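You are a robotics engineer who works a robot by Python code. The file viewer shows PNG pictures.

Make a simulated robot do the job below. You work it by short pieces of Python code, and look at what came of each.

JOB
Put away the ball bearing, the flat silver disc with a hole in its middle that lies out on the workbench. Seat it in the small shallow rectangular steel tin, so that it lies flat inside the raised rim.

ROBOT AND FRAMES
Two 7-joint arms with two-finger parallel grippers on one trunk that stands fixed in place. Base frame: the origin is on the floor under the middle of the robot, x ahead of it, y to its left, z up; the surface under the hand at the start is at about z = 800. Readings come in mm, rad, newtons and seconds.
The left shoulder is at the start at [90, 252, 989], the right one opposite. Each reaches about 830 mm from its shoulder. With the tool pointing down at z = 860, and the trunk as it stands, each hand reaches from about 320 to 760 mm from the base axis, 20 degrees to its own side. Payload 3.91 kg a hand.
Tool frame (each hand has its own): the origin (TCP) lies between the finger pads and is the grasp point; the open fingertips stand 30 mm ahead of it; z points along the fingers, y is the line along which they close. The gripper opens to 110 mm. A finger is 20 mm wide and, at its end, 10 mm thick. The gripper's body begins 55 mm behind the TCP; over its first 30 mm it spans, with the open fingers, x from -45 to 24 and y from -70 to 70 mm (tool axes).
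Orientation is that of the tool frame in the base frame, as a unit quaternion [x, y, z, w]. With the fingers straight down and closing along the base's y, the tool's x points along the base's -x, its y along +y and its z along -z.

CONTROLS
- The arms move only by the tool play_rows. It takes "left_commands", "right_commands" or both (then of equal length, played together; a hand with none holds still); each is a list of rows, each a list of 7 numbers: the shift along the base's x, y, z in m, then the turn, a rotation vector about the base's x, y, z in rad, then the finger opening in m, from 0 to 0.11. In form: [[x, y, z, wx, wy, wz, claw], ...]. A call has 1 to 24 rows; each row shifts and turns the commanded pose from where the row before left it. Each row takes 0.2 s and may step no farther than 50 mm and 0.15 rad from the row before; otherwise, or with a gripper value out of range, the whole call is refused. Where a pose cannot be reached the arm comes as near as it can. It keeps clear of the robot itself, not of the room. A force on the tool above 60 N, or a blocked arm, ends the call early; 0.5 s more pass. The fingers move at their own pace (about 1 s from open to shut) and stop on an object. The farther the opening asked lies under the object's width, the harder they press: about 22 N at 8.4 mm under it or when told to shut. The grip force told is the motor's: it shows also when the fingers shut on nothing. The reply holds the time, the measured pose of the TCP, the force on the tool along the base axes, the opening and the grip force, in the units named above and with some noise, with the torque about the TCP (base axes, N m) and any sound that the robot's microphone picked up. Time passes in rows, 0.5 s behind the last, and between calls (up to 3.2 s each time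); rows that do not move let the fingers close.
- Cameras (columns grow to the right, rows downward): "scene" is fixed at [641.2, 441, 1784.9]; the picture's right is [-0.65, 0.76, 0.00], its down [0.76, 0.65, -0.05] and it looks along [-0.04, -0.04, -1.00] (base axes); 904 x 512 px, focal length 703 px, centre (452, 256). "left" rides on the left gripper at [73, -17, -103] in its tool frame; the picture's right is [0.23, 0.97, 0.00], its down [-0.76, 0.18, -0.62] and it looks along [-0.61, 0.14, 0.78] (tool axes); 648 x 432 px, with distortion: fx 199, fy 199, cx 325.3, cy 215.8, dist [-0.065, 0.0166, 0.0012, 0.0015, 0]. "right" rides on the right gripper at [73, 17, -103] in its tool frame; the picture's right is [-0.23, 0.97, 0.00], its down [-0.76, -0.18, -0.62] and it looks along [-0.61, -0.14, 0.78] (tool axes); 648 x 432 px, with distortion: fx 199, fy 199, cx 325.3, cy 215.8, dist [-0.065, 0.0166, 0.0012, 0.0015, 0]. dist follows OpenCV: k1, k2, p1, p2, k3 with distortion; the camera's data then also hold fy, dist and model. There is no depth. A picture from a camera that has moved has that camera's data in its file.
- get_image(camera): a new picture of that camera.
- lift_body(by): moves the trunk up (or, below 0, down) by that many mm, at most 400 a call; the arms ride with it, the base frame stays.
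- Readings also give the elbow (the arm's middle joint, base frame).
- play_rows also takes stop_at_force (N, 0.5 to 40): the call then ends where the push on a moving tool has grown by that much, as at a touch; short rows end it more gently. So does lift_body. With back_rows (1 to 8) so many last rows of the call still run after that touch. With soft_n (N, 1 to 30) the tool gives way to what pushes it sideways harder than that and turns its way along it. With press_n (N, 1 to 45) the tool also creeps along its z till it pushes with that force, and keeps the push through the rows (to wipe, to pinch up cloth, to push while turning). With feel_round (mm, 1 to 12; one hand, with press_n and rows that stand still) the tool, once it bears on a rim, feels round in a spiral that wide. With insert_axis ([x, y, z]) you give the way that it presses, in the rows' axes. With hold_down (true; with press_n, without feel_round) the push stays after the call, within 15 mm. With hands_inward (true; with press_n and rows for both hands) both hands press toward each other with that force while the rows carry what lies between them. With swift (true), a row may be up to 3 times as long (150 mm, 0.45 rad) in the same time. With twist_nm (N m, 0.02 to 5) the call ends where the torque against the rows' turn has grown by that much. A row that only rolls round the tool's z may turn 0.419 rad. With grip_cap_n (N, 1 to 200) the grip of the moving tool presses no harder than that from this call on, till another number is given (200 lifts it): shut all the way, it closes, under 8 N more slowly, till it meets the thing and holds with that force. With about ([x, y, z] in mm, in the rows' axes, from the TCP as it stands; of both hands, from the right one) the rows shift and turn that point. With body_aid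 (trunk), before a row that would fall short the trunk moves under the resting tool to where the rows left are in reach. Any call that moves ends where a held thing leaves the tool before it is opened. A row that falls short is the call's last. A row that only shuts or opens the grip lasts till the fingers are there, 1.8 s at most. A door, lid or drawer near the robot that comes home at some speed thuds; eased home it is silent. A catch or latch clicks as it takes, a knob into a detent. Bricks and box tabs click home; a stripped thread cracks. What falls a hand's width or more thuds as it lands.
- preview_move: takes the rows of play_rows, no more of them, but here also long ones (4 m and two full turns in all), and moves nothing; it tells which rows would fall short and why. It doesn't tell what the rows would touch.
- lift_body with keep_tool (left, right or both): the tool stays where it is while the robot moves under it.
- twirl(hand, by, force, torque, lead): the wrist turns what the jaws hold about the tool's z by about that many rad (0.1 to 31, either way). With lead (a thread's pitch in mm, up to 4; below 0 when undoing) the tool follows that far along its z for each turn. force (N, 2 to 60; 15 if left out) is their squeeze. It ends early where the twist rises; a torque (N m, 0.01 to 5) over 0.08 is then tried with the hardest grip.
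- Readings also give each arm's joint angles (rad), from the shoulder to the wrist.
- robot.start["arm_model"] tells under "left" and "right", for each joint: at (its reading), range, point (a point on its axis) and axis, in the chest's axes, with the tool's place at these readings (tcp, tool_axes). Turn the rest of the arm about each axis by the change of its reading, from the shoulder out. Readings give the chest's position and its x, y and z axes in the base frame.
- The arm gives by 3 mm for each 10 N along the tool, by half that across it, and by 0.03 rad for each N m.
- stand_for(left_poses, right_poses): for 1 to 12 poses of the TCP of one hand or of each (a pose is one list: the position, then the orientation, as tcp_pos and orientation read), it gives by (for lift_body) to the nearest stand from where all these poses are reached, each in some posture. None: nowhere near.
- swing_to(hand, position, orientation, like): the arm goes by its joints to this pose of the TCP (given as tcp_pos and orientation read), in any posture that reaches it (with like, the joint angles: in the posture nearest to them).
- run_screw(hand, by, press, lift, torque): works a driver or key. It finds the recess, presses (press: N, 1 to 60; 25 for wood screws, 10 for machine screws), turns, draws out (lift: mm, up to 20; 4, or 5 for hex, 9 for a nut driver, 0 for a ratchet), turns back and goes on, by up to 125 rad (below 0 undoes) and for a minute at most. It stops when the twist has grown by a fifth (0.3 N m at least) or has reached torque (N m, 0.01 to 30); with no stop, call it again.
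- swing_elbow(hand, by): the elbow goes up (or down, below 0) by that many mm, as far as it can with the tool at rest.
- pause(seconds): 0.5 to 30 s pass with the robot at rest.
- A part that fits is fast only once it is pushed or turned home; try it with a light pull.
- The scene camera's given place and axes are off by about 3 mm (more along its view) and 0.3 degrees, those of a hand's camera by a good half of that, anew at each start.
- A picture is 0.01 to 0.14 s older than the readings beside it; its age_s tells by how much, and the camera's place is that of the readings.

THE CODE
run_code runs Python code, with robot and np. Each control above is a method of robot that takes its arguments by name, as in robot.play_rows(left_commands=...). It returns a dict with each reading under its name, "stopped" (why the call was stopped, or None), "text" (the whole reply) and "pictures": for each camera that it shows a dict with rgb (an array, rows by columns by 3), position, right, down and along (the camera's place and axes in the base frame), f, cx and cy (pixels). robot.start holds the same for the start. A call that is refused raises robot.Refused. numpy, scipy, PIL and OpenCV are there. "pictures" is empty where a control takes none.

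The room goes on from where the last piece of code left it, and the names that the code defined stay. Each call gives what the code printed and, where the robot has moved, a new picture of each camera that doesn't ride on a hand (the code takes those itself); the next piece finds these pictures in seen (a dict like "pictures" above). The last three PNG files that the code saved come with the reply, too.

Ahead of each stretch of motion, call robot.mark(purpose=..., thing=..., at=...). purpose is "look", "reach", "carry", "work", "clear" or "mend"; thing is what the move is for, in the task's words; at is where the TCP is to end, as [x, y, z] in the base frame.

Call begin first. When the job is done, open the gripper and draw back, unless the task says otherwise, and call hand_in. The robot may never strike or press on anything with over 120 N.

Request:
begin()

```text
The code runs in /workdir/runs/start0.
t: 0.0
left_tcp_pos: [336.9, 472.7, 1114.2]
left_orientation: [-0.001, 1.0, 0.0, -0.001]
left_ft_force: [0.7, 0.3, -0.2]
left_torque: [0.03, -0.03, 0.0]
left_finger_gap: 110.0
left_grip_force: 0.0
left_joint angles: [0.913, 2.089, 0.281, 1.749, 2.225, -1.986, 0.325]
left_elbow: [67.5, 538.3, 1165.3]
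right_tcp_pos: [423.2, 84.6, 1134.0]
right_orientation: [-0.001, 1.0, 0.0, 0.0]
right_ft_force: [0.1, 0.8, -0.6]
right_torque: [-0.01, 0.02, -0.02]
right_finger_gap: 110.2
right_grip_force: 0.0
right_joint angles: [2.805, -0.133, -1.258, 1.079, -1.105, 2.011, -1.73]
right_elbow: [353.6, -177.7, 1180.6]
trunk travel left (down, up): [-248.0, 266.0]
chest position: [73.3, 0.0, 1001.6]
chest axes: [[0.8059, 0.0003, -0.5921], [-0.0004, 1.0, 0.0], [0.5921, 0.0002, 0.8059]]
at 0 s; pictures: scene
```

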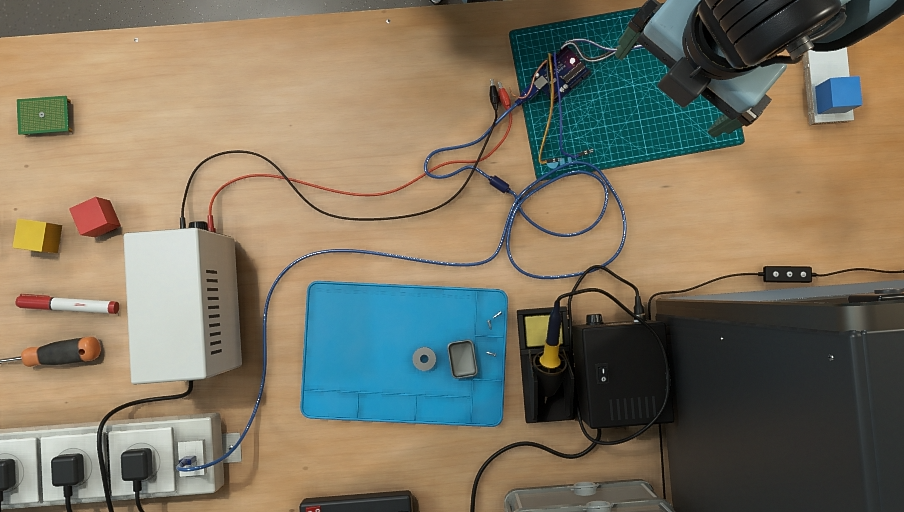

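```python
from PIL import Image
import cv2
print(robot.start.keys())
print(robot.start['text'])
print(robot.start['arm_model'])
P=robot.start['pictures']['scene']
print({k:v for k,v in P.items() if k!='rgb'})
im=Image.fromarray(P['rgb'])
im.crop((390,300,530,410)).resize((1260,990),Image.BICUBIC).save('z.png')
for c in ['left','right']:
    r=robot.get_image(camera=c)
    p=r['pictures'][c]
    print({k:v for k,v in p.items() if k!='rgb'})
    Image.fromarray(p['rgb']).resize((1296,864),Image.BICUBIC).save(c+'.png')
```

```text
dict_keys(['stopped', 'text', 't', 'left_tcp_pos', 'left_orientation', 'left_ft_force', 'left_torque', 'left_finger_gap', 'left_grip_force', 'left_joint angles', 'left_elbow', 'right_tcp_pos', 'right_orientation', 'right_ft_force', 'right_torque', 'right_finger_gap', 'right_grip_force', 'right_joint angles', 'right_elbow', 'trunk travel left (down, up)', 'chest position', 'chest axes', 'pictures', 'arm_model'])
t: 0.0
left_tcp_pos: [336.9, 472.7, 1114.2]
left_orientation: [-0.001, 1.0, 0.0, -0.001]
left_ft_force: [0.7, 0.3, -0.2]
left_torque: [0.03, -0.03, 0.0]
left_finger_gap: 110.0
left_grip_force: 0.0
left_joint angles: [0.913, 2.089, 0.281, 1.749, 2.225, -1.986, 0.325]
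left_elbow: [67.5, 538.3, 1165.3]
right_tcp_pos: [423.2, 84.6, 1134.0]
right_orientation: [-0.001, 1.0, 0.0, 0.0]
right_ft_force: [0.1, 0.8, -0.6]
right_torque: [-0.01, 0.02, -0.02]
right_finger_gap: 110.2
right_grip_force: 0.0
right_joint angles: [2.805, -0.133, -1.258, 1.079, -1.105, 2.011, -1.73]
right_elbow: [353.6, -177.7, 1180.6]
trunk travel left (down, up): [-248.0, 266.0]
chest position: [73.3, 0.0, 1001.6]
chest axes: [[0.8059, 0.0003, -0.5921], [-0.0004, 1.0, 0.0], [0.5921, 0.0002, 0.8059]]
{'left': {'at': [0.91211, 2.08986, 0.28135, 1.74934, 2.22582, -1.98531, 0.32393], 'range': [[-1.15192, 2.96706], [-0.40143, 2.56563], [-2.56563, 2.56563], [0.03491, 2.51327], [-2.86234, 2.86234], [-2.00713, 2.00713], [-3.00197, 3.00197]], 'point': [[20.0, 182.0, 0.0], [20.0, 252.0, 0.0], [-19.2, 338.7, 30.3], [-98.6, 536.8, 128.3], [-62.8, 533.3, 224.5], [33.5, 472.7, 399.8], [66.0, 472.7, 355.5]], 'axis': [[0.0, -1.0, 0.0], [0.6121, 0.0, 0.7908], [0.3923, -0.8683, -0.3037], [0.8295, 0.4766, -0.2911], [-0.4608, 0.2897, -0.8389], [-0.2552, -0.9486, -0.1874], [-0.5925, 0.0002, 0.8056]], 'slides': [False, False, False, False, False, False, False], 'tcp': [146.0, 472.7, 246.7], 'tool_axes': [[-0.8056, -0.0018, -0.5925], [-0.0013, 1.0, -0.0012], [0.5925, -0.0002, -0.8056]]}, 'right': {'at': [2.80387, -0.13212, -1.25838, 1.07896, -1.10549, 2.00992, -1.72997], 'range': [[-1.15192, 2.96706], [-0.40143, 2.56563], [-2.56563, 2.56563], [0.03491, 2.51327], [-2.86234, 2.86234], [-2.00713, 2.00713], [-3.00197, 3.00197]], 'point': [[20.0, -182.0, 0.0], [20.0, -252.0, 0.0], [52.8, -238.9, 93.4], [119.3, -179.9, 310.8], [119.2, -101.9, 377.7], [90.6, 84.8, 467.0], [123.2, 84.8, 422.7]], 'axis': [[0.0, -1.0, 0.0], [0.9435, 0.0, -0.3313], [0.3284, 0.1317, 0.9353], [-0.8845, -0.3046, 0.3534],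 [-0.1371, 0.8937, 0.4272], [-0.7954, 0.1578, -0.5852], [0.5926, 0.0002, -0.8055]], 'slides': [False, False, False, False, False, False, False], 'tcp': [203.2, 84.8, 314.0], 'tool_axes': [[-0.8055, -0.0008, -0.5926], [-0.0008, 1.0, -0.0003], [0.5926, 0.0002, -0.8055]]}}
{'position': array([ 641.2,  441. , 1784.9]), 'right': array([-0.6512,  0.7589,  0.    ]), 'down': array([ 0.7578,  0.6503, -0.0537]), 'along': array([-0.0408, -0.035 , -0.9986]), 'f': 703.4, 'cx': 452.0, 'cy': 256.0, 'age_s': 0.095}
{'position': array([ 265. ,  456.2, 1217.6]), 'right': array([-2.287e-01,  9.735e-01,  6.000e-04]), 'down': array([0.761 , 0.1784, 0.6237]), 'along': array([ 0.6071,  0.1431, -0.7816]), 'f': 199.0, 'cx': 325.3, 'cy': 215.8, 'fy': 199.0, 'dist': array([-0.065 ,  0.0166,  0.0012,  0.0015,  0.    ]), 'model': 'radial', 'age_s': 0.095}
{'position': array([ 350.4,  101.6, 1236.5]), 'right': array([0.2271, 0.9738, 0.0012]), 'down': array([ 0.7616, -0.1783,  0.6231]), 'along': array([ 0.607 , -0.1407, -0.7822]), 'f': 199.0, 'cx': 325.3, 'cy': 215.8, 'fy': 199.0, 'dist': array([-0.065 ,  0.0166,  0.0012,  0.0015,  0.    ]), 'model': 'radial', 'age_s': 0.112}
at 0 s; pictures: z.png, left.png, right.png
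```

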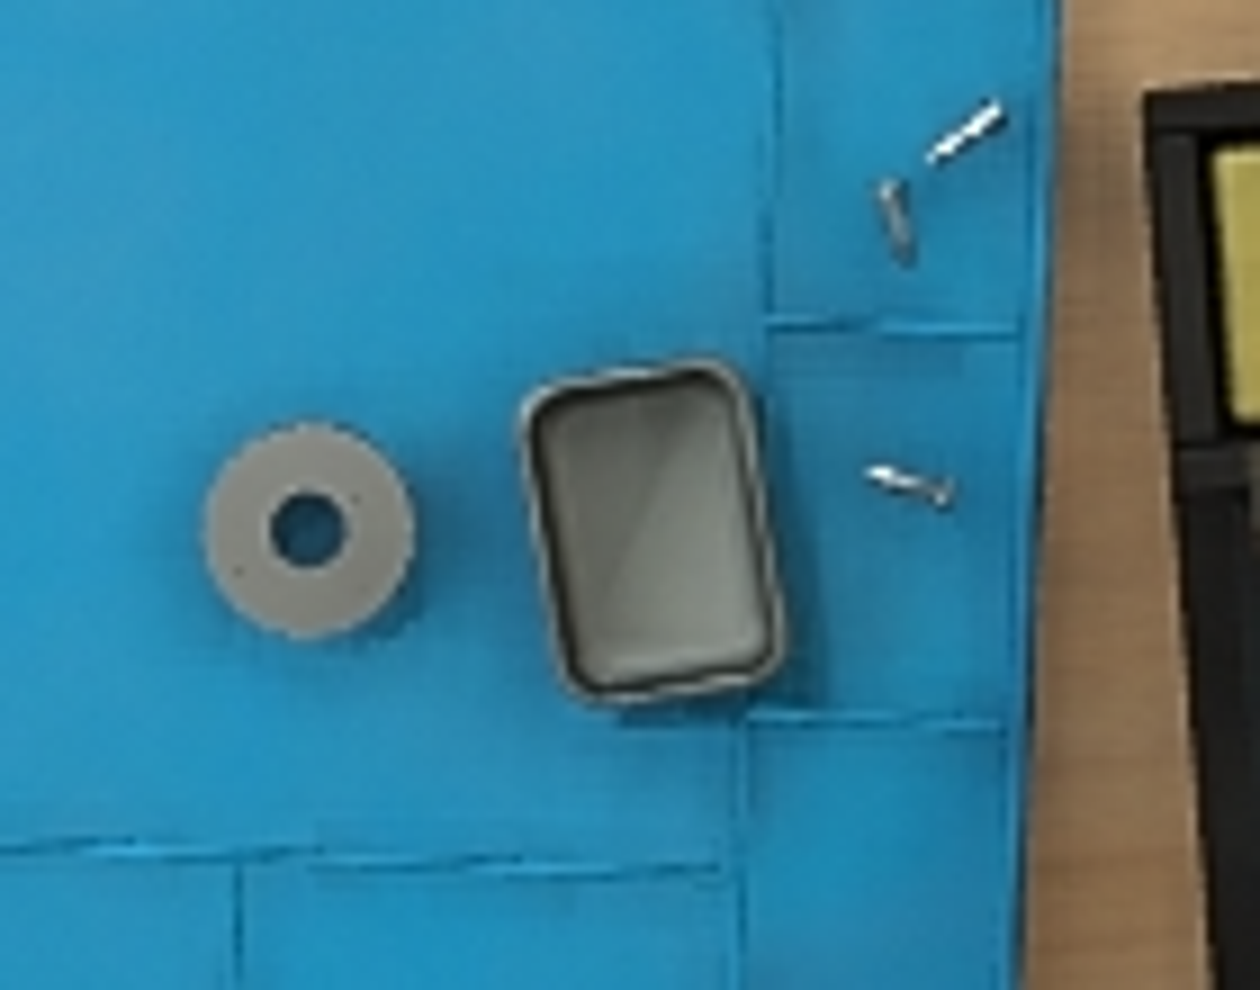

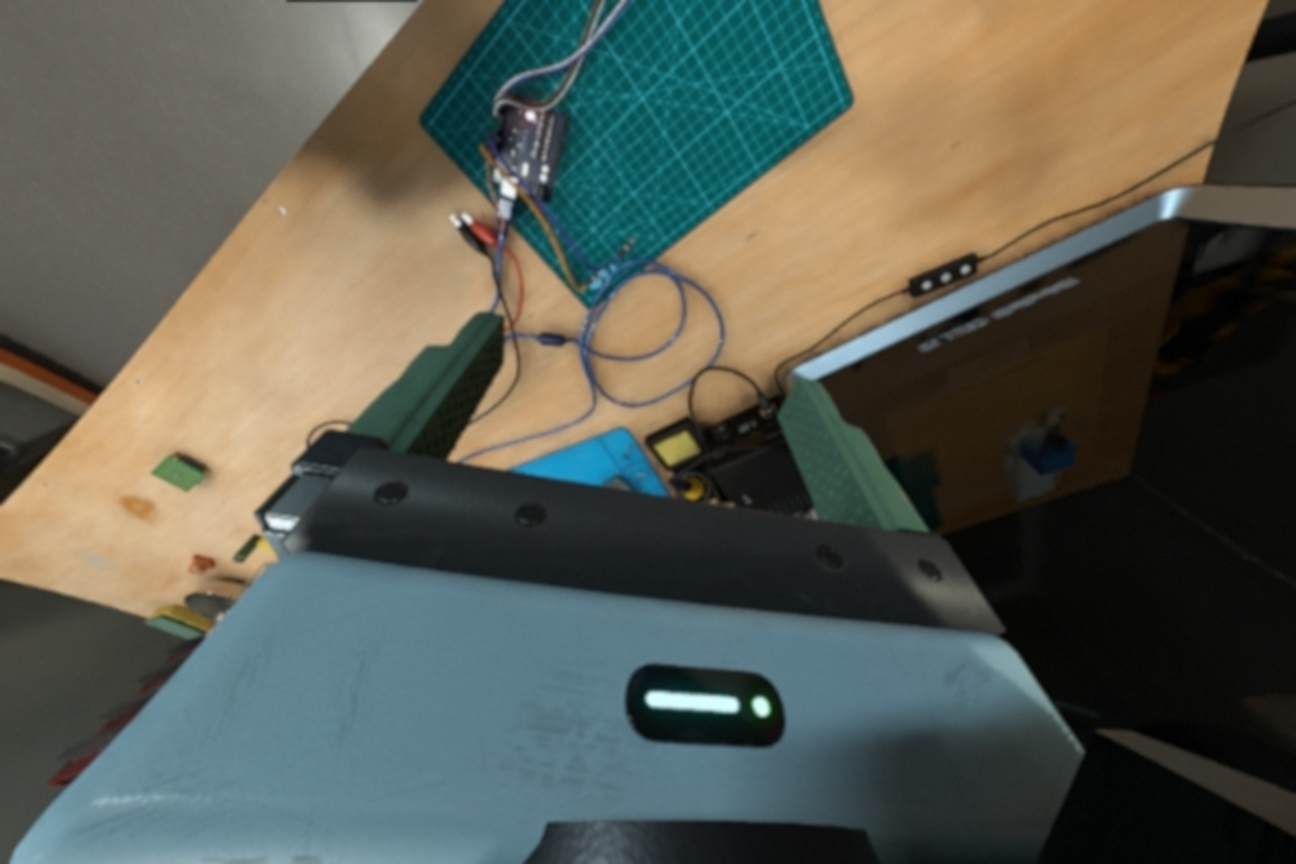

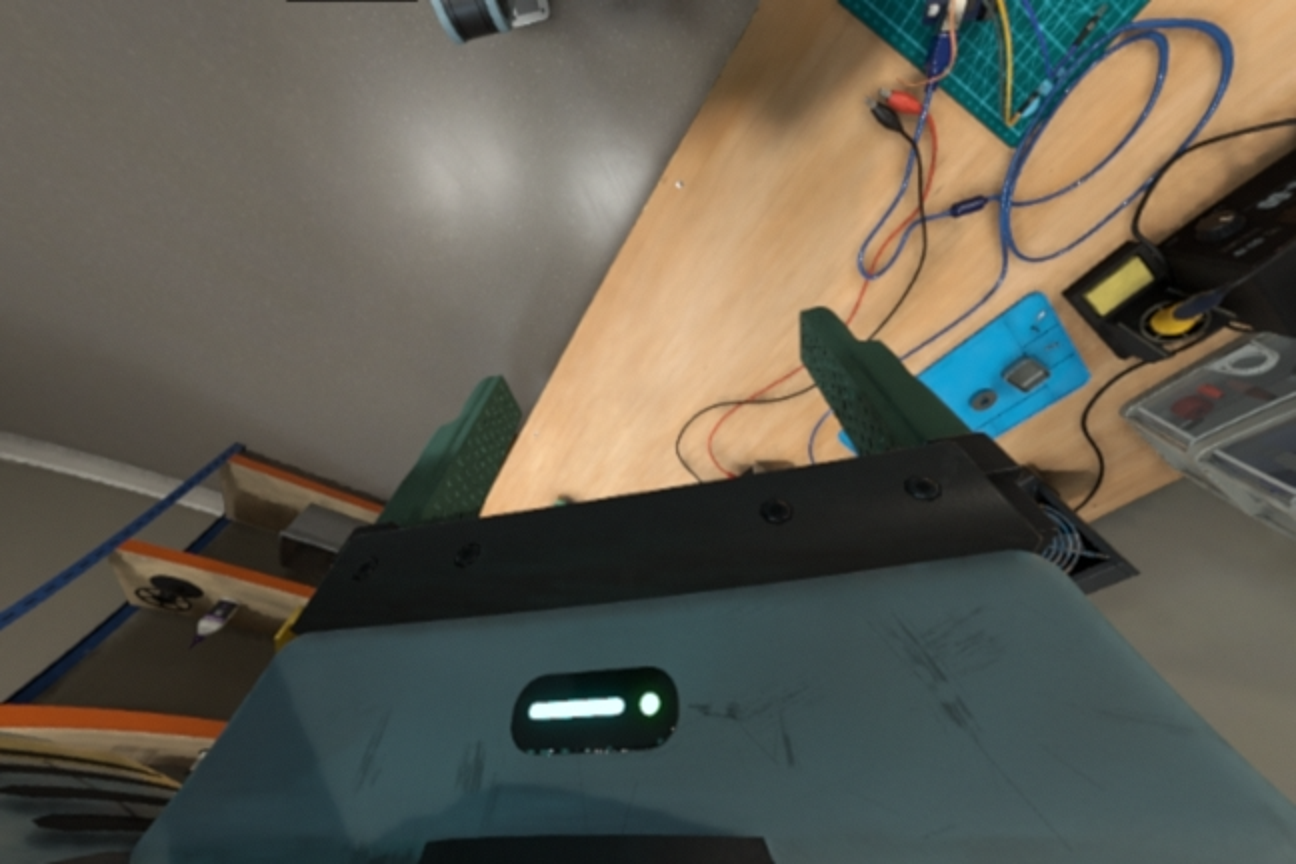

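```python
from scipy.spatial.transform import Rotation as R
def ray(p,u,v):
    if 'dist' in p:
        K=np.array([[p['f'],0,p['cx']],[0,p['fy'],p['cy']],[0,0,1.]])
        x,y=cv2.undistortPointsIter(np.array([[[u,v]]],float),K,np.array(p['dist']),None,None,(3,100,1e-9))[0,0]
    else:
        x=(u-p['cx'])/p['f'];y=(v-p['cy'])/p['f']
    d=x*p['right']+y*p['down']+p['along']
    return d/np.linalg.norm(d)
def onz(p,u,v,z):
    d=ray(p,u,v);return p['position']+d*(z-p['position'][2])/d[2]
def proj(p,X):
    X=np.atleast_2d(X)-p['position']
    x=X@p['right']/(X@p['along']);y=X@p['down']/(X@p['along'])
    if 'dist' in p:
        k1,k2,p1,p2,k3=p['dist'];r2=x*x+y*y;k=1+k1*r2+k2*r2**2+k3*r2**3
        x,y=x*k+2*p1*x*y+p2*(r2+2*x*x),y*k+p1*(r2+2*y*y)+2*p2*x*y
    return np.c_[p['cx']+p['f']*x,p['cy']+p.get('fy',p['f'])*y]
def tri(obs):
    A=np.zeros((3,3));b=np.zeros(3)
    for p,u,v in obs:
        d=ray(p,u,v);M=np.eye(3)-np.outer(d,d);A+=M;b+=M@p['position']
    X=np.linalg.solve(A,b)
    return X,[proj(p,X)[0]-[u,v] for p,u,v in obs]
def grab(c,n=6):
    ps=[robot.get_image(camera=c)['pictures'][c] for i in range(n)]
    p=dict(ps[-1]);p['avg']=np.mean([q['rgb'].astype(float) for q in ps],0)
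    p['rgb']=p['avg'].round().astype(np.uint8)
    for k in['position','right','down','along']:p[k]=np.mean([q[k] for q in ps],0)
    return p
def crop(p,box,s,name):
    im=Image.fromarray(p['rgb']).crop(box);im=im.resize((im.width*s,im.height*s),Image.BICUBIC);im.save(name);return im
S0=grab('scene',10);R0=grab('right',8);L0=grab('left',4)
crop(S0,(404,330,488,388),15,'z.png')
crop(R0,(470,160,550,220),15,'r.png')
crop(S0,(0,0,904,512),2,'s.png')
for z in (800,810):
    print(onz(S0,423.8,358.4,z),onz(S0,462.1,358.6,z))
print(tri([(S0,423.8,358.4),(R0,491.3,199.5)]))
print(tri([(S0,387,20.5),(R0,339.3,92),(L0,140.5,105)]))
```

```text
[734.7821933 469.6194628 800.       ] [700.29253696 510.2378472  800.        ]
[733.83202381 469.32888038 810.        ] [699.69255182 509.53485352 810.        ]
(array([732.89923063, 470.74555806, 805.4680263 ]), [array([ 1.35801512, -0.18776513]), array([-0.64851934,  0.52138313])])
(array([403.55224225, 116.58257983, 795.84133413]), [array([ 1.23450745, -0.1549828 ]), array([-0.35077771,  1.32245157]), array([-0.17626136, -0.44604826])])
at 0 s; pictures: z.png, r.png, s.png
```

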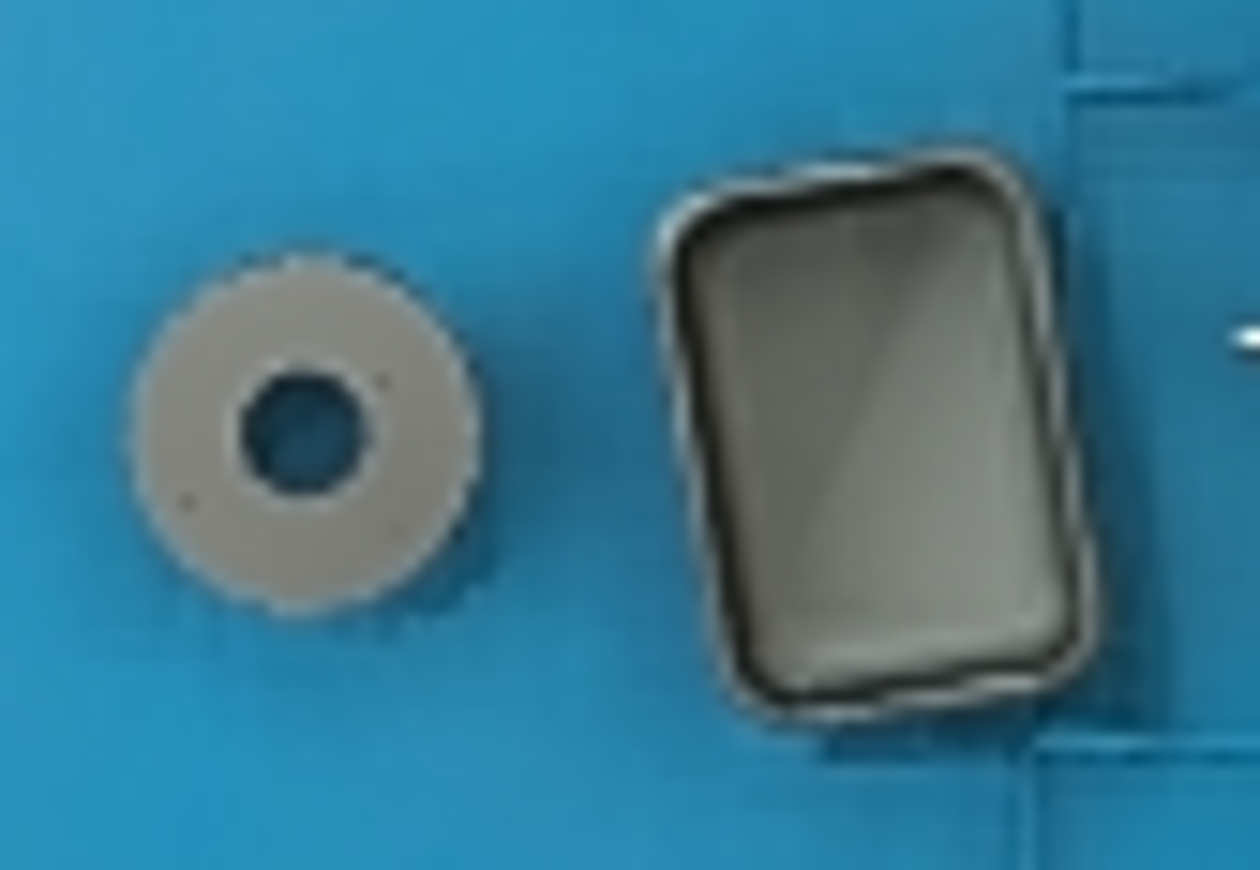

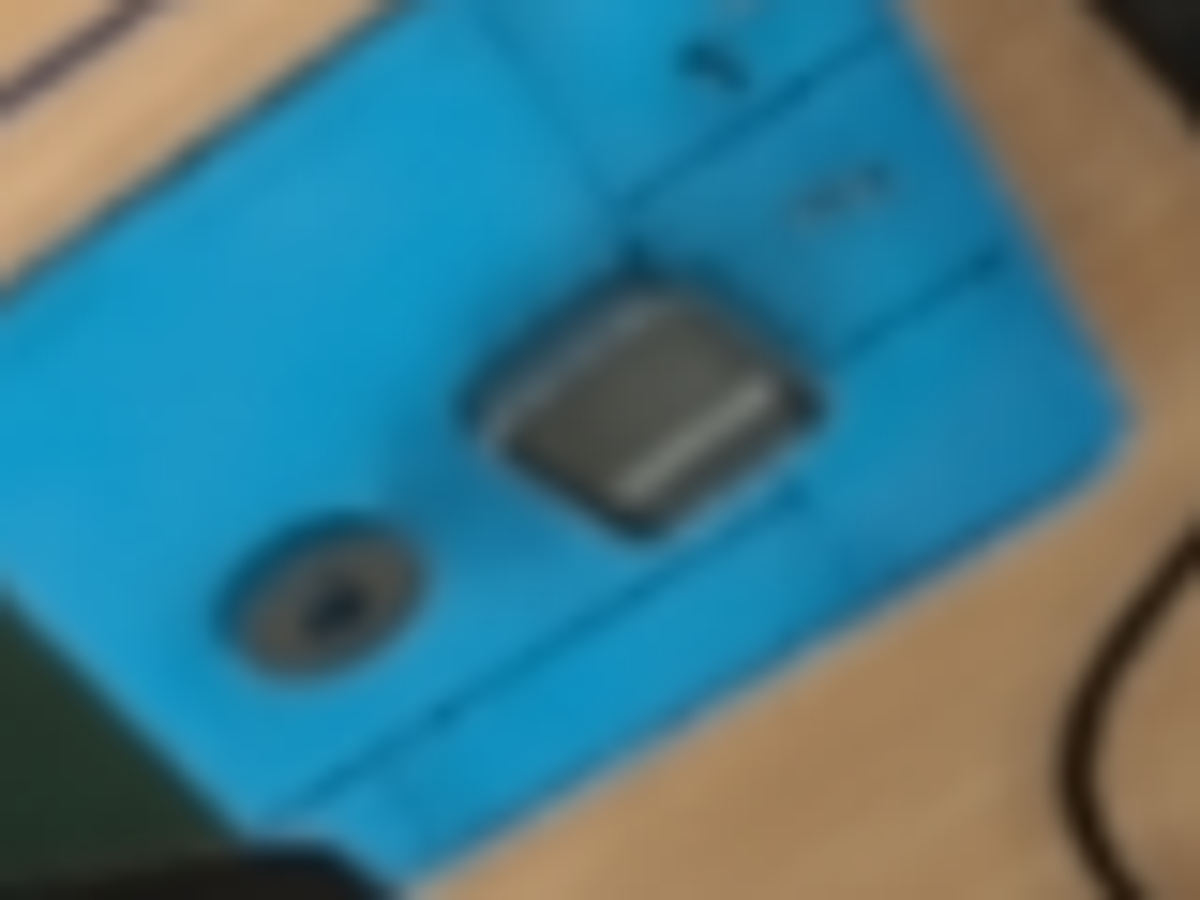

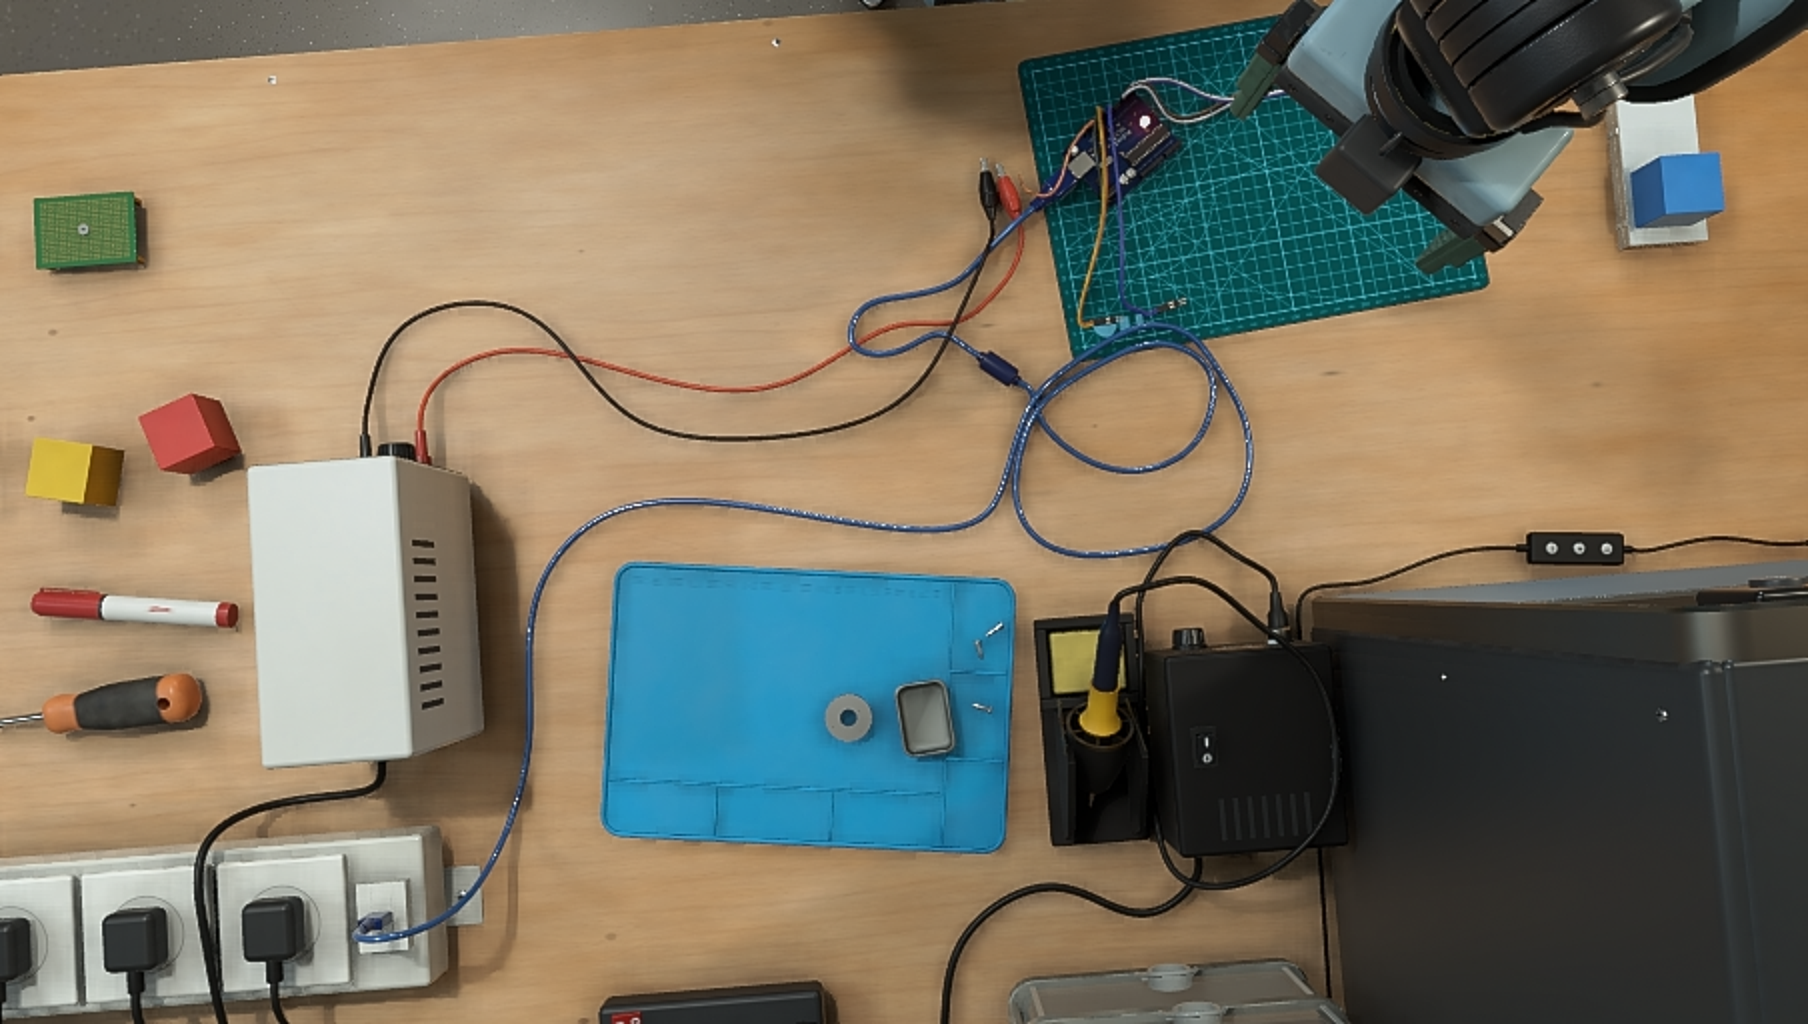

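```python
def quat(yaw,pitch=0):
    # yaw: heading (deg) of the direction away from the camera; pitch: fingers lean forward
    return (R.from_euler('z',yaw,degrees=True)*R.from_euler('y',-pitch,degrees=True)*R.from_quat([0,1,0,0])).as_quat()
for yaw,pitch in [(49,0),(49,10),(-41,0)]:
    q=list(quat(yaw,pitch))
    poses=[[734,470,835]+q,[734,470,900]+q,[700,510,840]+q,[700,510,900]+q]
    r=robot.stand_for(left_poses=poses)
    print(yaw,pitch,r['text'])
print('printer corner',onz(S0,656,300,800),onz(S0,904,282,800))
print('iron end',tri([(S0,557,304),(R0,612,146)]))
print('iron collar',tri([(S0,550,362),(R0,584,161)]))
print('psu',onz(S0,241,365,800),onz(S0,235,238,800))
print('box',onz(S0,506,492,950),onz(S0,506,492,850))
crop(R0,(500,60,648,290),6,'r.png')
```

```text
49 0 by: None
49 10 by: None
-41 0 by: None
printer corner [462.0450207  662.93054145 800.        ] [216.71427216 910.22851217 800.        ]
iron end (array([564.44942253, 548.66614053, 913.65323376]), [array([ 1.54503944, -0.55624388]), array([-1.79967696,  1.11964025])])
iron collar (array([624.95299383, 596.87960728, 855.89902651]), [array([ 0.2245184 , -0.10300733]), array([-0.22901458,  0.1349557 ])])
psu [907.22336358 282.66337449 800.        ] [780.16500487 158.76905301 800.        ]
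box [775.44148078 639.28746044 950.        ] [791.52023042 663.03730599 850.        ]
at 0 s; pictures: scene, r.png
```

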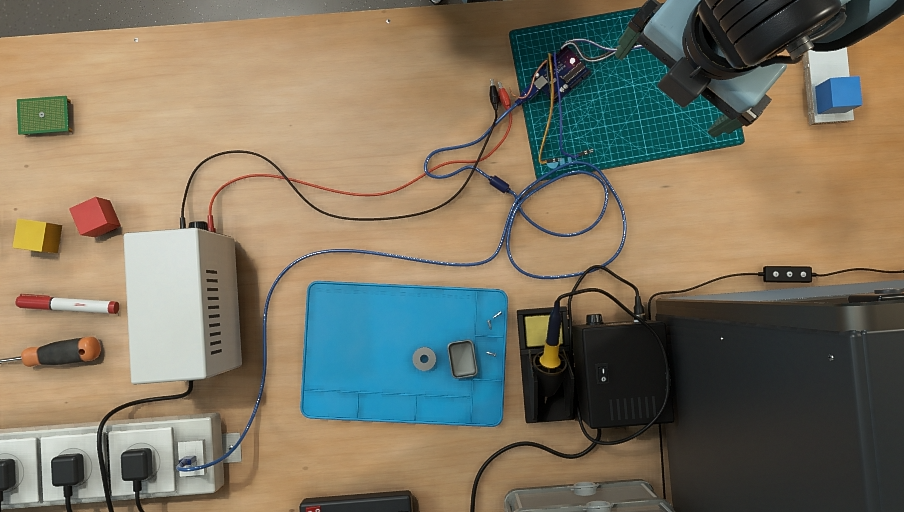

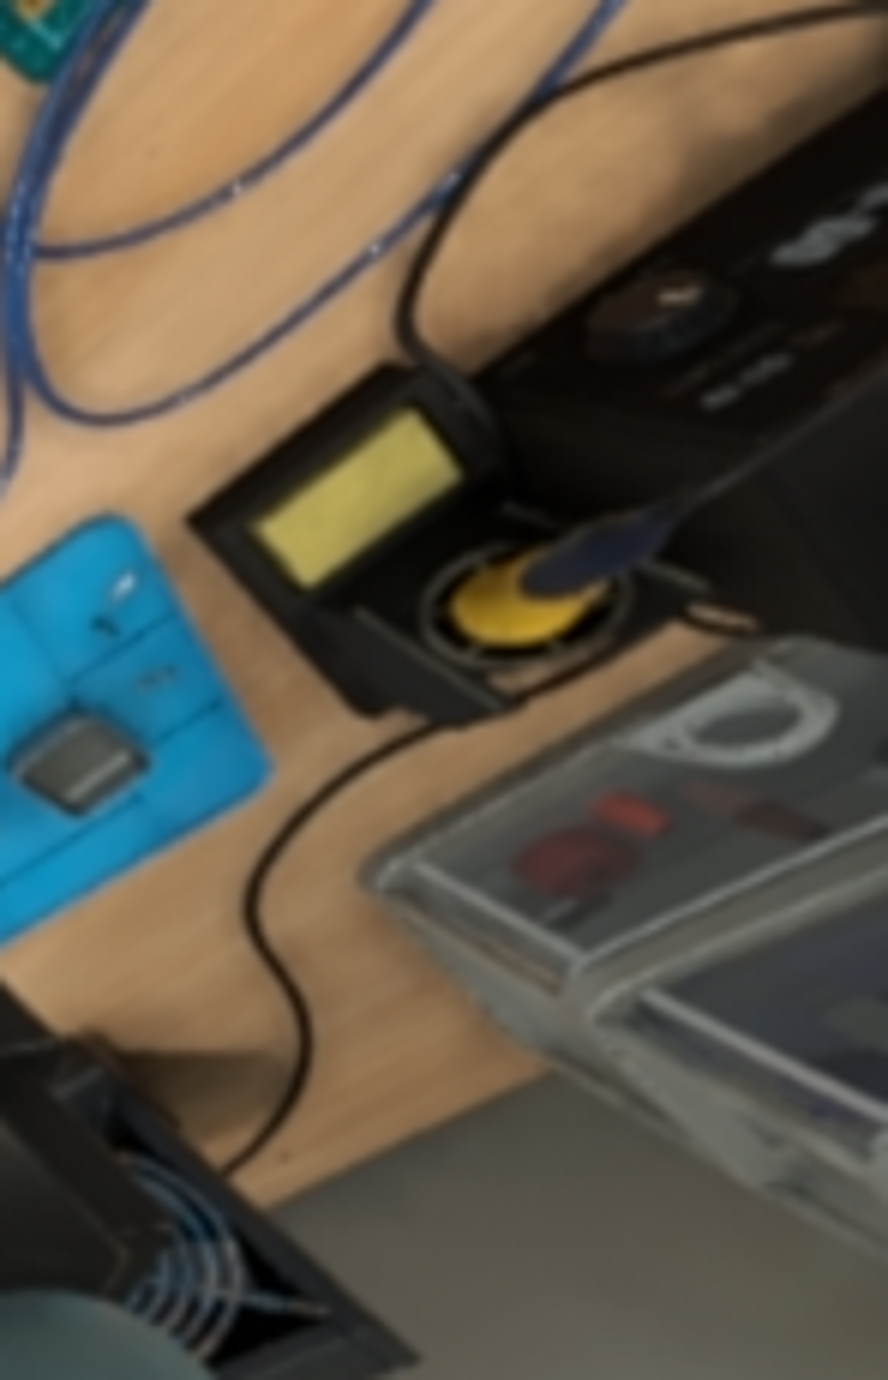

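```python
for yaw in (49,20):
  for pitch in (0,10,15,20,25,30,35,40):
    q=list(quat(yaw,pitch)); zt=R.from_quat(q).as_matrix()[:,2]
    out=[]
    for tip in ([734,470,808],[734,470,850],[700,510,815],[700,510,850]):
        r=robot.stand_for(left_poses=[list(np.array(tip)-27*zt)+q])
        out.append(r['text'])
    print(yaw,pitch,out)
```

```text
49 0 ['by: None', 'by: None', 'by: None', 'by: None']
49 10 ['by: None', 'by: None', 'by: None', 'by: None']
49 15 ['by: None', 'by: None', 'by: -100.0', 'by: None']
49 20 ['by: -100.0', 'by: None', 'by: -100.0', 'by: 0.0']
49 25 ['by: -100.0', 'by: -100.0', 'by: -100.0', 'by: 0.0']
49 30 ['by: -100.0', 'by: -100.0', 'by: -100.0', 'by: -100.0']
49 35 ['by: -100.0', 'by: -100.0', 'by: -100.0', 'by: -100.0']
49 40 ['by: -100.0', 'by: -100.0', 'by: -100.0', 'by: -100.0']
20 0 ['by: None', 'by: None', 'by: None', 'by: None']
20 10 ['by: None', 'by: None', 'by: None', 'by: None']
20 15 ['by: None', 'by: None', 'by: -100.0', 'by: 0.0']
20 20 ['by: -100.0', 'by: 0.0', 'by: -100.0', 'by: 0.0']
20 25 ['by: -100.0', 'by: 0.0', 'by: -100.0', 'by: 0.0']
20 30 ['by: -100.0', 'by: -100.0', 'by: -100.0', 'by: 0.0']
20 35 ['by: -100.0', 'by: -100.0', 'by: -100.0', 'by: -100.0']
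20 40 ['by: -100.0', 'by: -100.0', 'by: -100.0', 'by: -100.0']
at 0 s; pictures: scene
```

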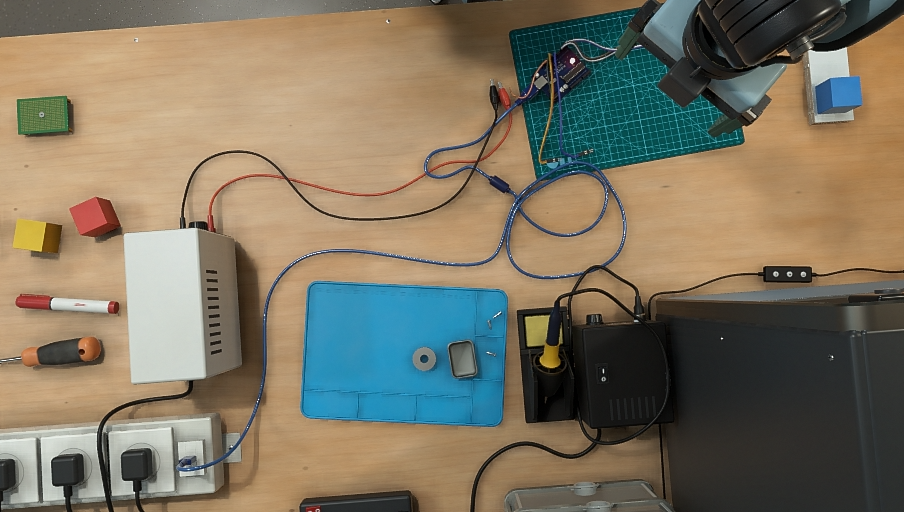

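```python
st=robot.start
p0=np.array(st['left_tcp_pos']);q0=np.array(st['left_orientation'])
def rowsfor(p0,q0,way):
    rows=[];p=np.array(p0,float);q=R.from_quat(q0)
    for P,Q,g in way:
        Q=R.from_quat(Q);rows.append(list((np.array(P)-p)/1000)+list((Q*q.inv()).as_rotvec())+[g/1000]);p=np.array(P,float);q=Q
    return rows
for yaw,pitch in[(49,20),(49,23),(49,25),(49,30),(30,22)]:
    q=quat(yaw,pitch);zt=R.from_quat(q).as_matrix()[:,2]
    way=[(np.array(t)-30*zt,q,42) for t in([715,452,870],[734,470,825],[734,470,806],[734,470,835],[700,510,835],[700,510,812])]
    r=robot.preview_move(left_commands=rowsfor(p0,q0,way))
    print(yaw,pitch,r['text'],'\n')
```

```text
49 20 every row is in reach 

49 23 every row is in reach 

49 25 every row is in reach 

49 30 every row is in reach 

30 22 every row is in reach
at 0 s; pictures: scene
```

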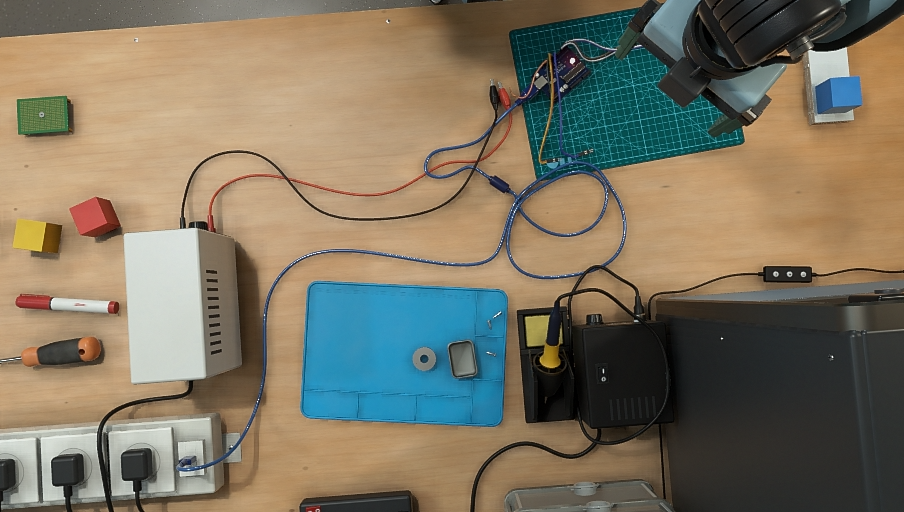

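```python
for yaw,pitch in[(49,0),(49,8),(49,12),(49,16)]:
    q=quat(yaw,pitch);zt=R.from_quat(q).as_matrix()[:,2]
    way=[(np.array(t)-30*zt,q,42) for t in([715,452,870],[734,470,825],[734,470,806],[734,470,835],[700,510,835],[700,510,812])]
    r=robot.preview_move(left_commands=rowsfor(p0,q0,way))
    print(yaw,pitch,r['text'],'\n')
M=st['arm_model']['left'];Cp=np.array(st['chest position']);Ca=np.array(st['chest axes']).T
def fk(j):
    pts=np.array(M['point']+[M['tcp']],float);ax=np.array(M['axis'],float);T=np.array(M['tool_axes']).T
    for i in range(7):
        Q=R.from_rotvec(ax[i]/np.linalg.norm(ax[i])*(j[i]-M['at'][i])).as_matrix()
        pts[i+1:]=(pts[i+1:]-pts[i])@Q.T+pts[i];ax[i+1:]=ax[i+1:]@Q.T;T=Q@T
    return pts@Ca.T+Cp,ax@Ca.T,Ca@T
def ik(j,P,Q):
    j=np.array(j);lo,hi=np.array(M['range']).T
    for k in range(100):
        pts,ax,T=fk(j)
        e=np.r_[(P-pts[-1])/1000,0.3*(Q*R.from_matrix(T).inv()).as_rotvec()]
        J=np.r_[np.cross(ax,pts[-1]-pts[:7]).T/1000,0.3*ax.T]
        j=np.clip(j+J.T@np.linalg.solve(J@J.T+1e-4*np.eye(6),e),lo,hi)
    return j,np.linalg.norm(e)
j=np.array(M['at']);q=quat(49,22);zt=R.from_quat(q).as_matrix()[:,2]
P1=np.array([734,470,810])-30*zt
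rv=(R.from_quat(q)*R.from_quat(q0).inv()).as_rotvec()
np.set_printoptions(precision=2,suppress=True,linewidth=160)
for s in np.linspace(0,1,11):
    j,e=ik(j,p0+(P1-p0)*s,R.from_rotvec(rv*s)*R.from_quat(q0));pts=fk(j)[0]
    print(j,round(e,4),pts[3],pts[5])
```

```text
49 0 left hand would fall short: row 1, 2, 3, 4, 5, 6 (row 1: joint 2 at its end (1 is at the shoulder); short by 46.0 mm and 0.087 rad; no clear posture reaches the last pose from here; it does with the tool turned by [0.401, -0.349, 0.0] rad about the base axes; with body_aid the robot looks for a place from which the rows are in reach) 

49 8 left hand would fall short: row 1, 2, 3, 4, 5 (row 1: joint 2 at its end (1 is at the shoulder); short by 17.0 mm and 0.035 rad; another posture of the arm reaches the last pose; with body_aid the robot looks for a place from which the rows are in reach) 

49 12 left hand would fall short: row 2, 3, 4 (row 2: joint 2 at its end (1 is at the shoulder); short by 46.0 mm and 0.0 rad; another posture of the arm reaches the last pose; with body_aid the robot looks for a place from which the rows are in reach) 

49 16 left hand would fall short: row 2, 3, 4 (row 2: joint 2 at its end (1 is at the shoulder); short by 6.0 mm and 0.0 rad; another posture of the arm reaches the last pose; with body_aid the robot looks for a place from which the rows are in reach) 

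[ 0.91  2.09  0.28  1.75  2.23 -1.99  0.32] 0.0 [  69.88  536.45 1163.98] [ 337.36  472.66 1304.19]
[ 0.8   2.1   0.28  1.76  2.18 -1.85  0.39] 0.0 [  88.09  534.31 1168.48] [ 369.6   468.15 1276.42]
[ 0.68  2.13  0.29  1.75  2.13 -1.7   0.47] 0.0 [ 109.88  529.55 1174.65] [ 402.16  463.09 1248.35]
[ 0.54  2.17  0.3   1.72  2.1  -1.56  0.54] 0.0 [ 135.78  522.06 1180.94] [ 435.1   457.52 1219.98]
[ 0.4   2.22  0.32  1.67  2.08 -1.43  0.63] 0.0 [ 165.79  511.76 1185.5 ] [ 468.46  451.47 1191.33]
[ 0.25  2.28  0.35  1.61  2.06 -1.31  0.71] 0.0 [ 199.29  498.64 1186.52] [ 502.3   444.98 1162.4 ]
[ 0.1   2.34  0.37  1.52  2.05 -1.21  0.79] 0.0 [ 235.22  482.73 1182.41] [ 536.66  438.11 1133.19]
[-0.05  2.42  0.39  1.41  2.06 -1.12  0.87] 0.0 [ 272.35  464.11 1171.83] [ 571.58  430.9  1103.73]
[-0.2   2.49  0.42  1.26  2.07 -1.06  0.93] 0.0 [ 309.44  442.79 1153.42] [ 607.1   423.41 1074.04]
[-0.37  2.57  0.48  1.08  2.07 -1.04  0.99] 0.0 [ 344.74  421.67 1122.48] [ 643.24  415.69 1044.12]
[-0.64  2.57  0.87  0.82  1.79 -1.17  1.05] 0.0036 [ 373.63  414.11 1057.06] [ 679.22  410.81 1013.75]
at 0 s; pictures: scene
```

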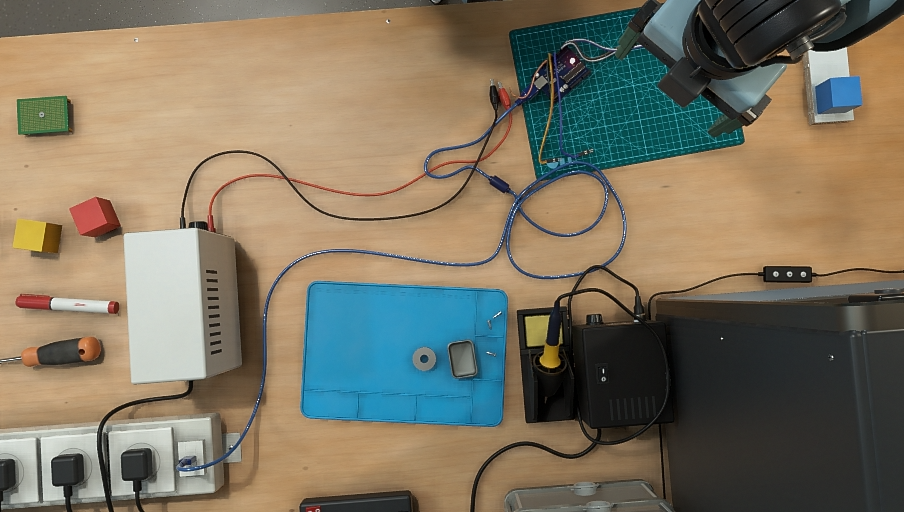

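```python
YAW,PITCH=49.0,24.0
q=quat(YAW,PITCH);Tm=R.from_quat(q).as_matrix();zt=Tm[:,2]
h=np.array([np.cos(np.radians(YAW)),np.sin(np.radians(YAW)),0]);l=np.array([-h[1],h[0],0]);Z=np.array([0,0,1.])
cmd={'p':p0.copy(),'q':q0.copy(),'g':110.}
def bez(c,s):
    c=[np.array(x,float) for x in c]
    while len(c)>1:c=[a+(b-a)*s for a,b in zip(c[:-1],c[1:])]
    return c[0]
def plan(ctrl,Q,g,n):
    rv=(R.from_quat(Q)*R.from_quat(cmd['q']).inv()).as_rotvec();way=[]
    for i in range(1,n+1):
        s=(1-np.cos(np.pi*i/n))/2
        way.append((bez([cmd['p']]+list(ctrl),s),(R.from_rotvec(rv*s)*R.from_quat(cmd['q'])).as_quat(),cmd['g']+(g-cmd['g'])*min(1,i/max(1,n-2))))
    return way
def go(way,**k):
    r=robot.play_rows(left_commands=rowsfor(cmd['p'],cmd['q'],way),**k)
    cmd.update(p=way[-1][0].copy(),q=np.array(way[-1][1]),g=way[-1][2])
    print(r['text']);print('cmd',cmd['p'],'err',np.array(r['left_tcp_pos'])-cmd['p'],np.degrees((R.from_quat(r['left_orientation'])*R.from_quat(cmd['q']).inv()).as_rotvec()))
    return r
B=np.array([733.5,470,810])
H=B-12*h+45*Z-30*zt
way=plan([[640,395,1010],H],q,42,18)
pv=robot.preview_move(left_commands=rowsfor(cmd['p'],cmd['q'],way));print(pv['text'])
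if 'every row' in pv['text']:
    robot.mark(purpose='reach',thing='ball bearing',at=list(H))
    r1=go(way)
    L1=grab('left',10);S1=grab('scene',4)
    crop(L1,(0,0,648,432),2,'left.png')
    print(proj(L1,[B,[700,510,812]]))
```

```text
every row is in reach
t: 4.0
left_tcp_pos: [718.6, 453.0, 880.3]
left_orientation: [-0.403, 0.891, 0.088, 0.188]
left_ft_force: [0.1, -0.1, -0.5]
left_torque: [-0.01, 0.0, 0.03]
left_finger_gap: 42.3
left_grip_force: 0.1
left_joint angles: [-0.548, 2.532, 0.913, 0.932, 1.702, -1.243, 1.121]
left_elbow: [363.8, 422.8, 1080.6]
right_tcp_pos: [423.2, 84.7, 1134.1]
right_orientation: [-0.001, 1.0, 0.0, 0.0]
right_ft_force: [-1.2, 0.9, 0.5]
right_torque: [0.0, -0.02, -0.02]
right_finger_gap: 110.2
right_grip_force: 0.1
right_joint angles: [2.805, -0.133, -1.258, 1.079, -1.107, 2.011, -1.731]
right_elbow: [353.6, -177.7, 1180.6]
left joints allow a turn about the tool's z of: [4.014, -1.745]
trunk travel left (down, up): [-248.0, 266.0]
chest position: [73.3, 0.0, 1001.5]
chest axes: [[0.8058, 0.0, -0.5922], [0.0, 1.0, 0.0], [0.5922, 0.0, 0.8058]]
cmd [717.62 451.73 882.41] err [ 0.98  1.27 -2.11] [ 0.17  0.25 -0.26]
[[326.98 150.95]
 [375.99 169.9 ]]
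at 4 s; pictures: scene, left.png
```

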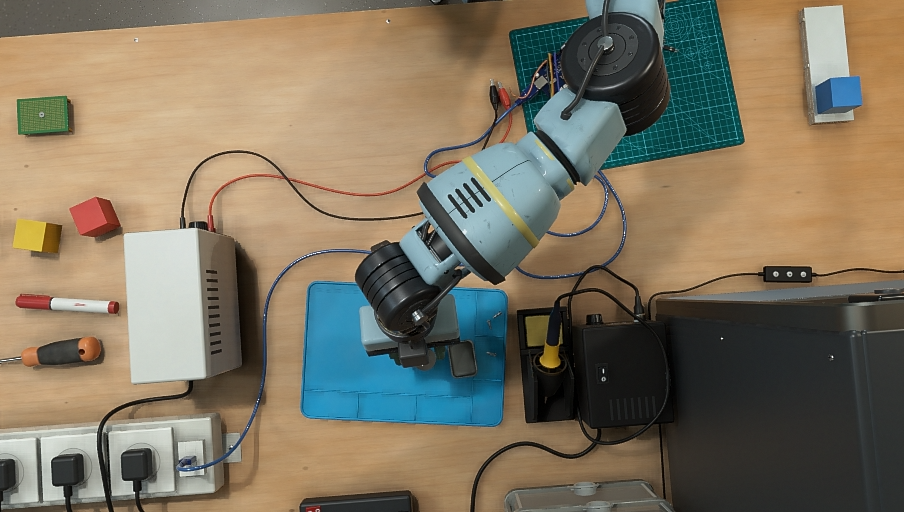

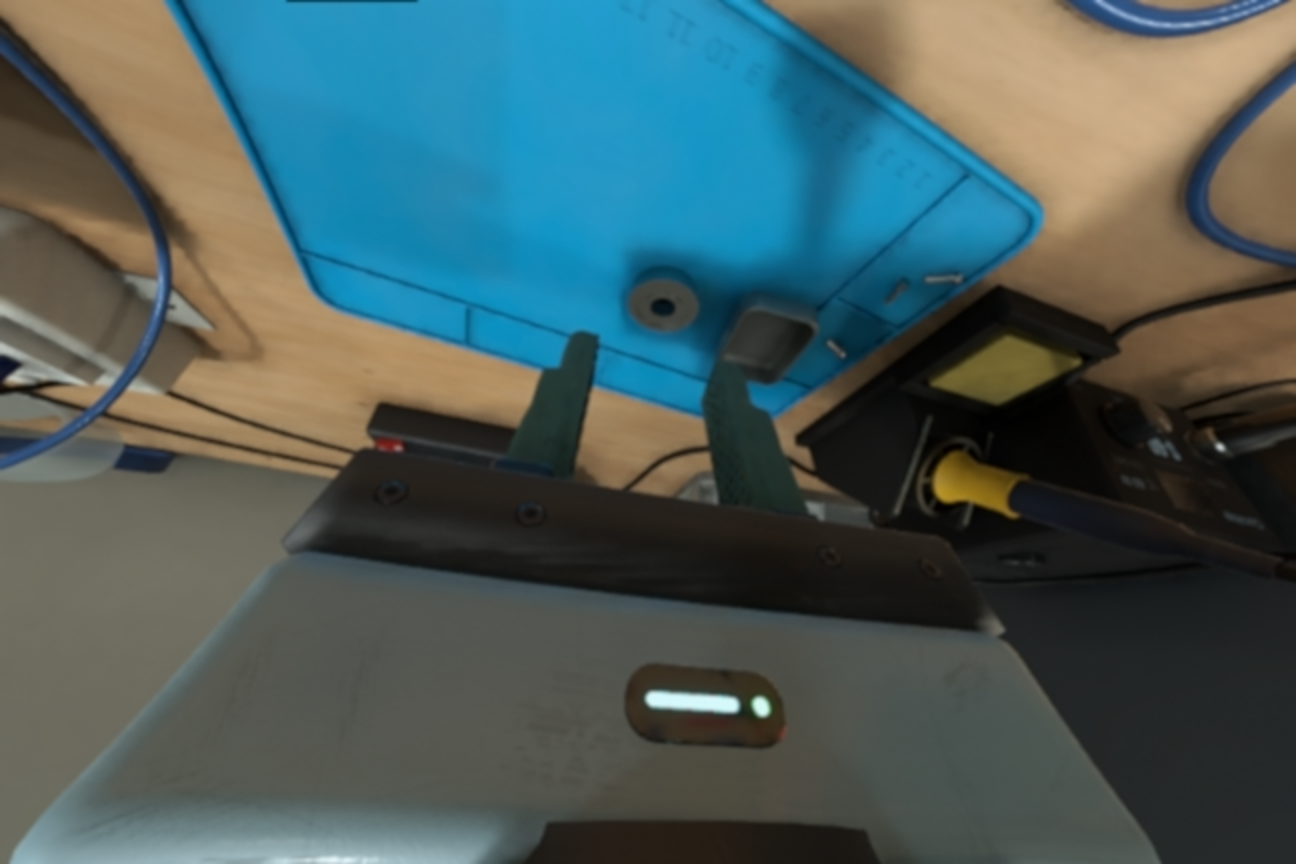

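```python
L1=grab('left',20)
def view(p,box,s,name,curves=(),gain=1.0,gamma=1.0):
    a=p['avg'][box[1]:box[3],box[0]:box[2]].astype(np.float32)
    a=cv2.resize(a,None,fx=s,fy=s,interpolation=cv2.INTER_CUBIC)
    a=np.ascontiguousarray((255*np.clip(a*gain/255,0,1)**gamma).astype(np.uint8))
    for X,col in curves:
        uv=(proj(p,X)+OFF-[box[0],box[1]])*s
        if len(uv)==1: cv2.circle(a,tuple(int(x) for x in uv[0]),3,col,-1)
        else: cv2.polylines(a,[np.round(uv*16).astype(np.int32)],False,col,1,cv2.LINE_AA,4)
    Image.fromarray(a).save(name)
OFF=0.5
view(L1,(305,120,420,205),12,'a.png',gain=1.6)
view(L1,(245,150,410,265),8,'b.png',gain=2)
print({k:v for k,v in L1.items() if k not in('rgb','avg')})
r=robot.get_image(camera='left');print(r['text'])
```

```text
{'position': array([659.7, 359.9, 947.1]), 'right': array([-0.87,  0.49, -0.09]), 'down': array([0.16, 0.45, 0.88]), 'along': array([ 0.47,  0.75, -0.47]), 'f': 199.0, 'cx': 325.3, 'cy': 215.8, 'fy': 199.0, 'dist': array([-0.07,  0.02,  0.  ,  0.  ,  0.  ]), 'model': 'radial', 'age_s': 0.11}
taken
at 4 s; pictures: a.png, b.png
```

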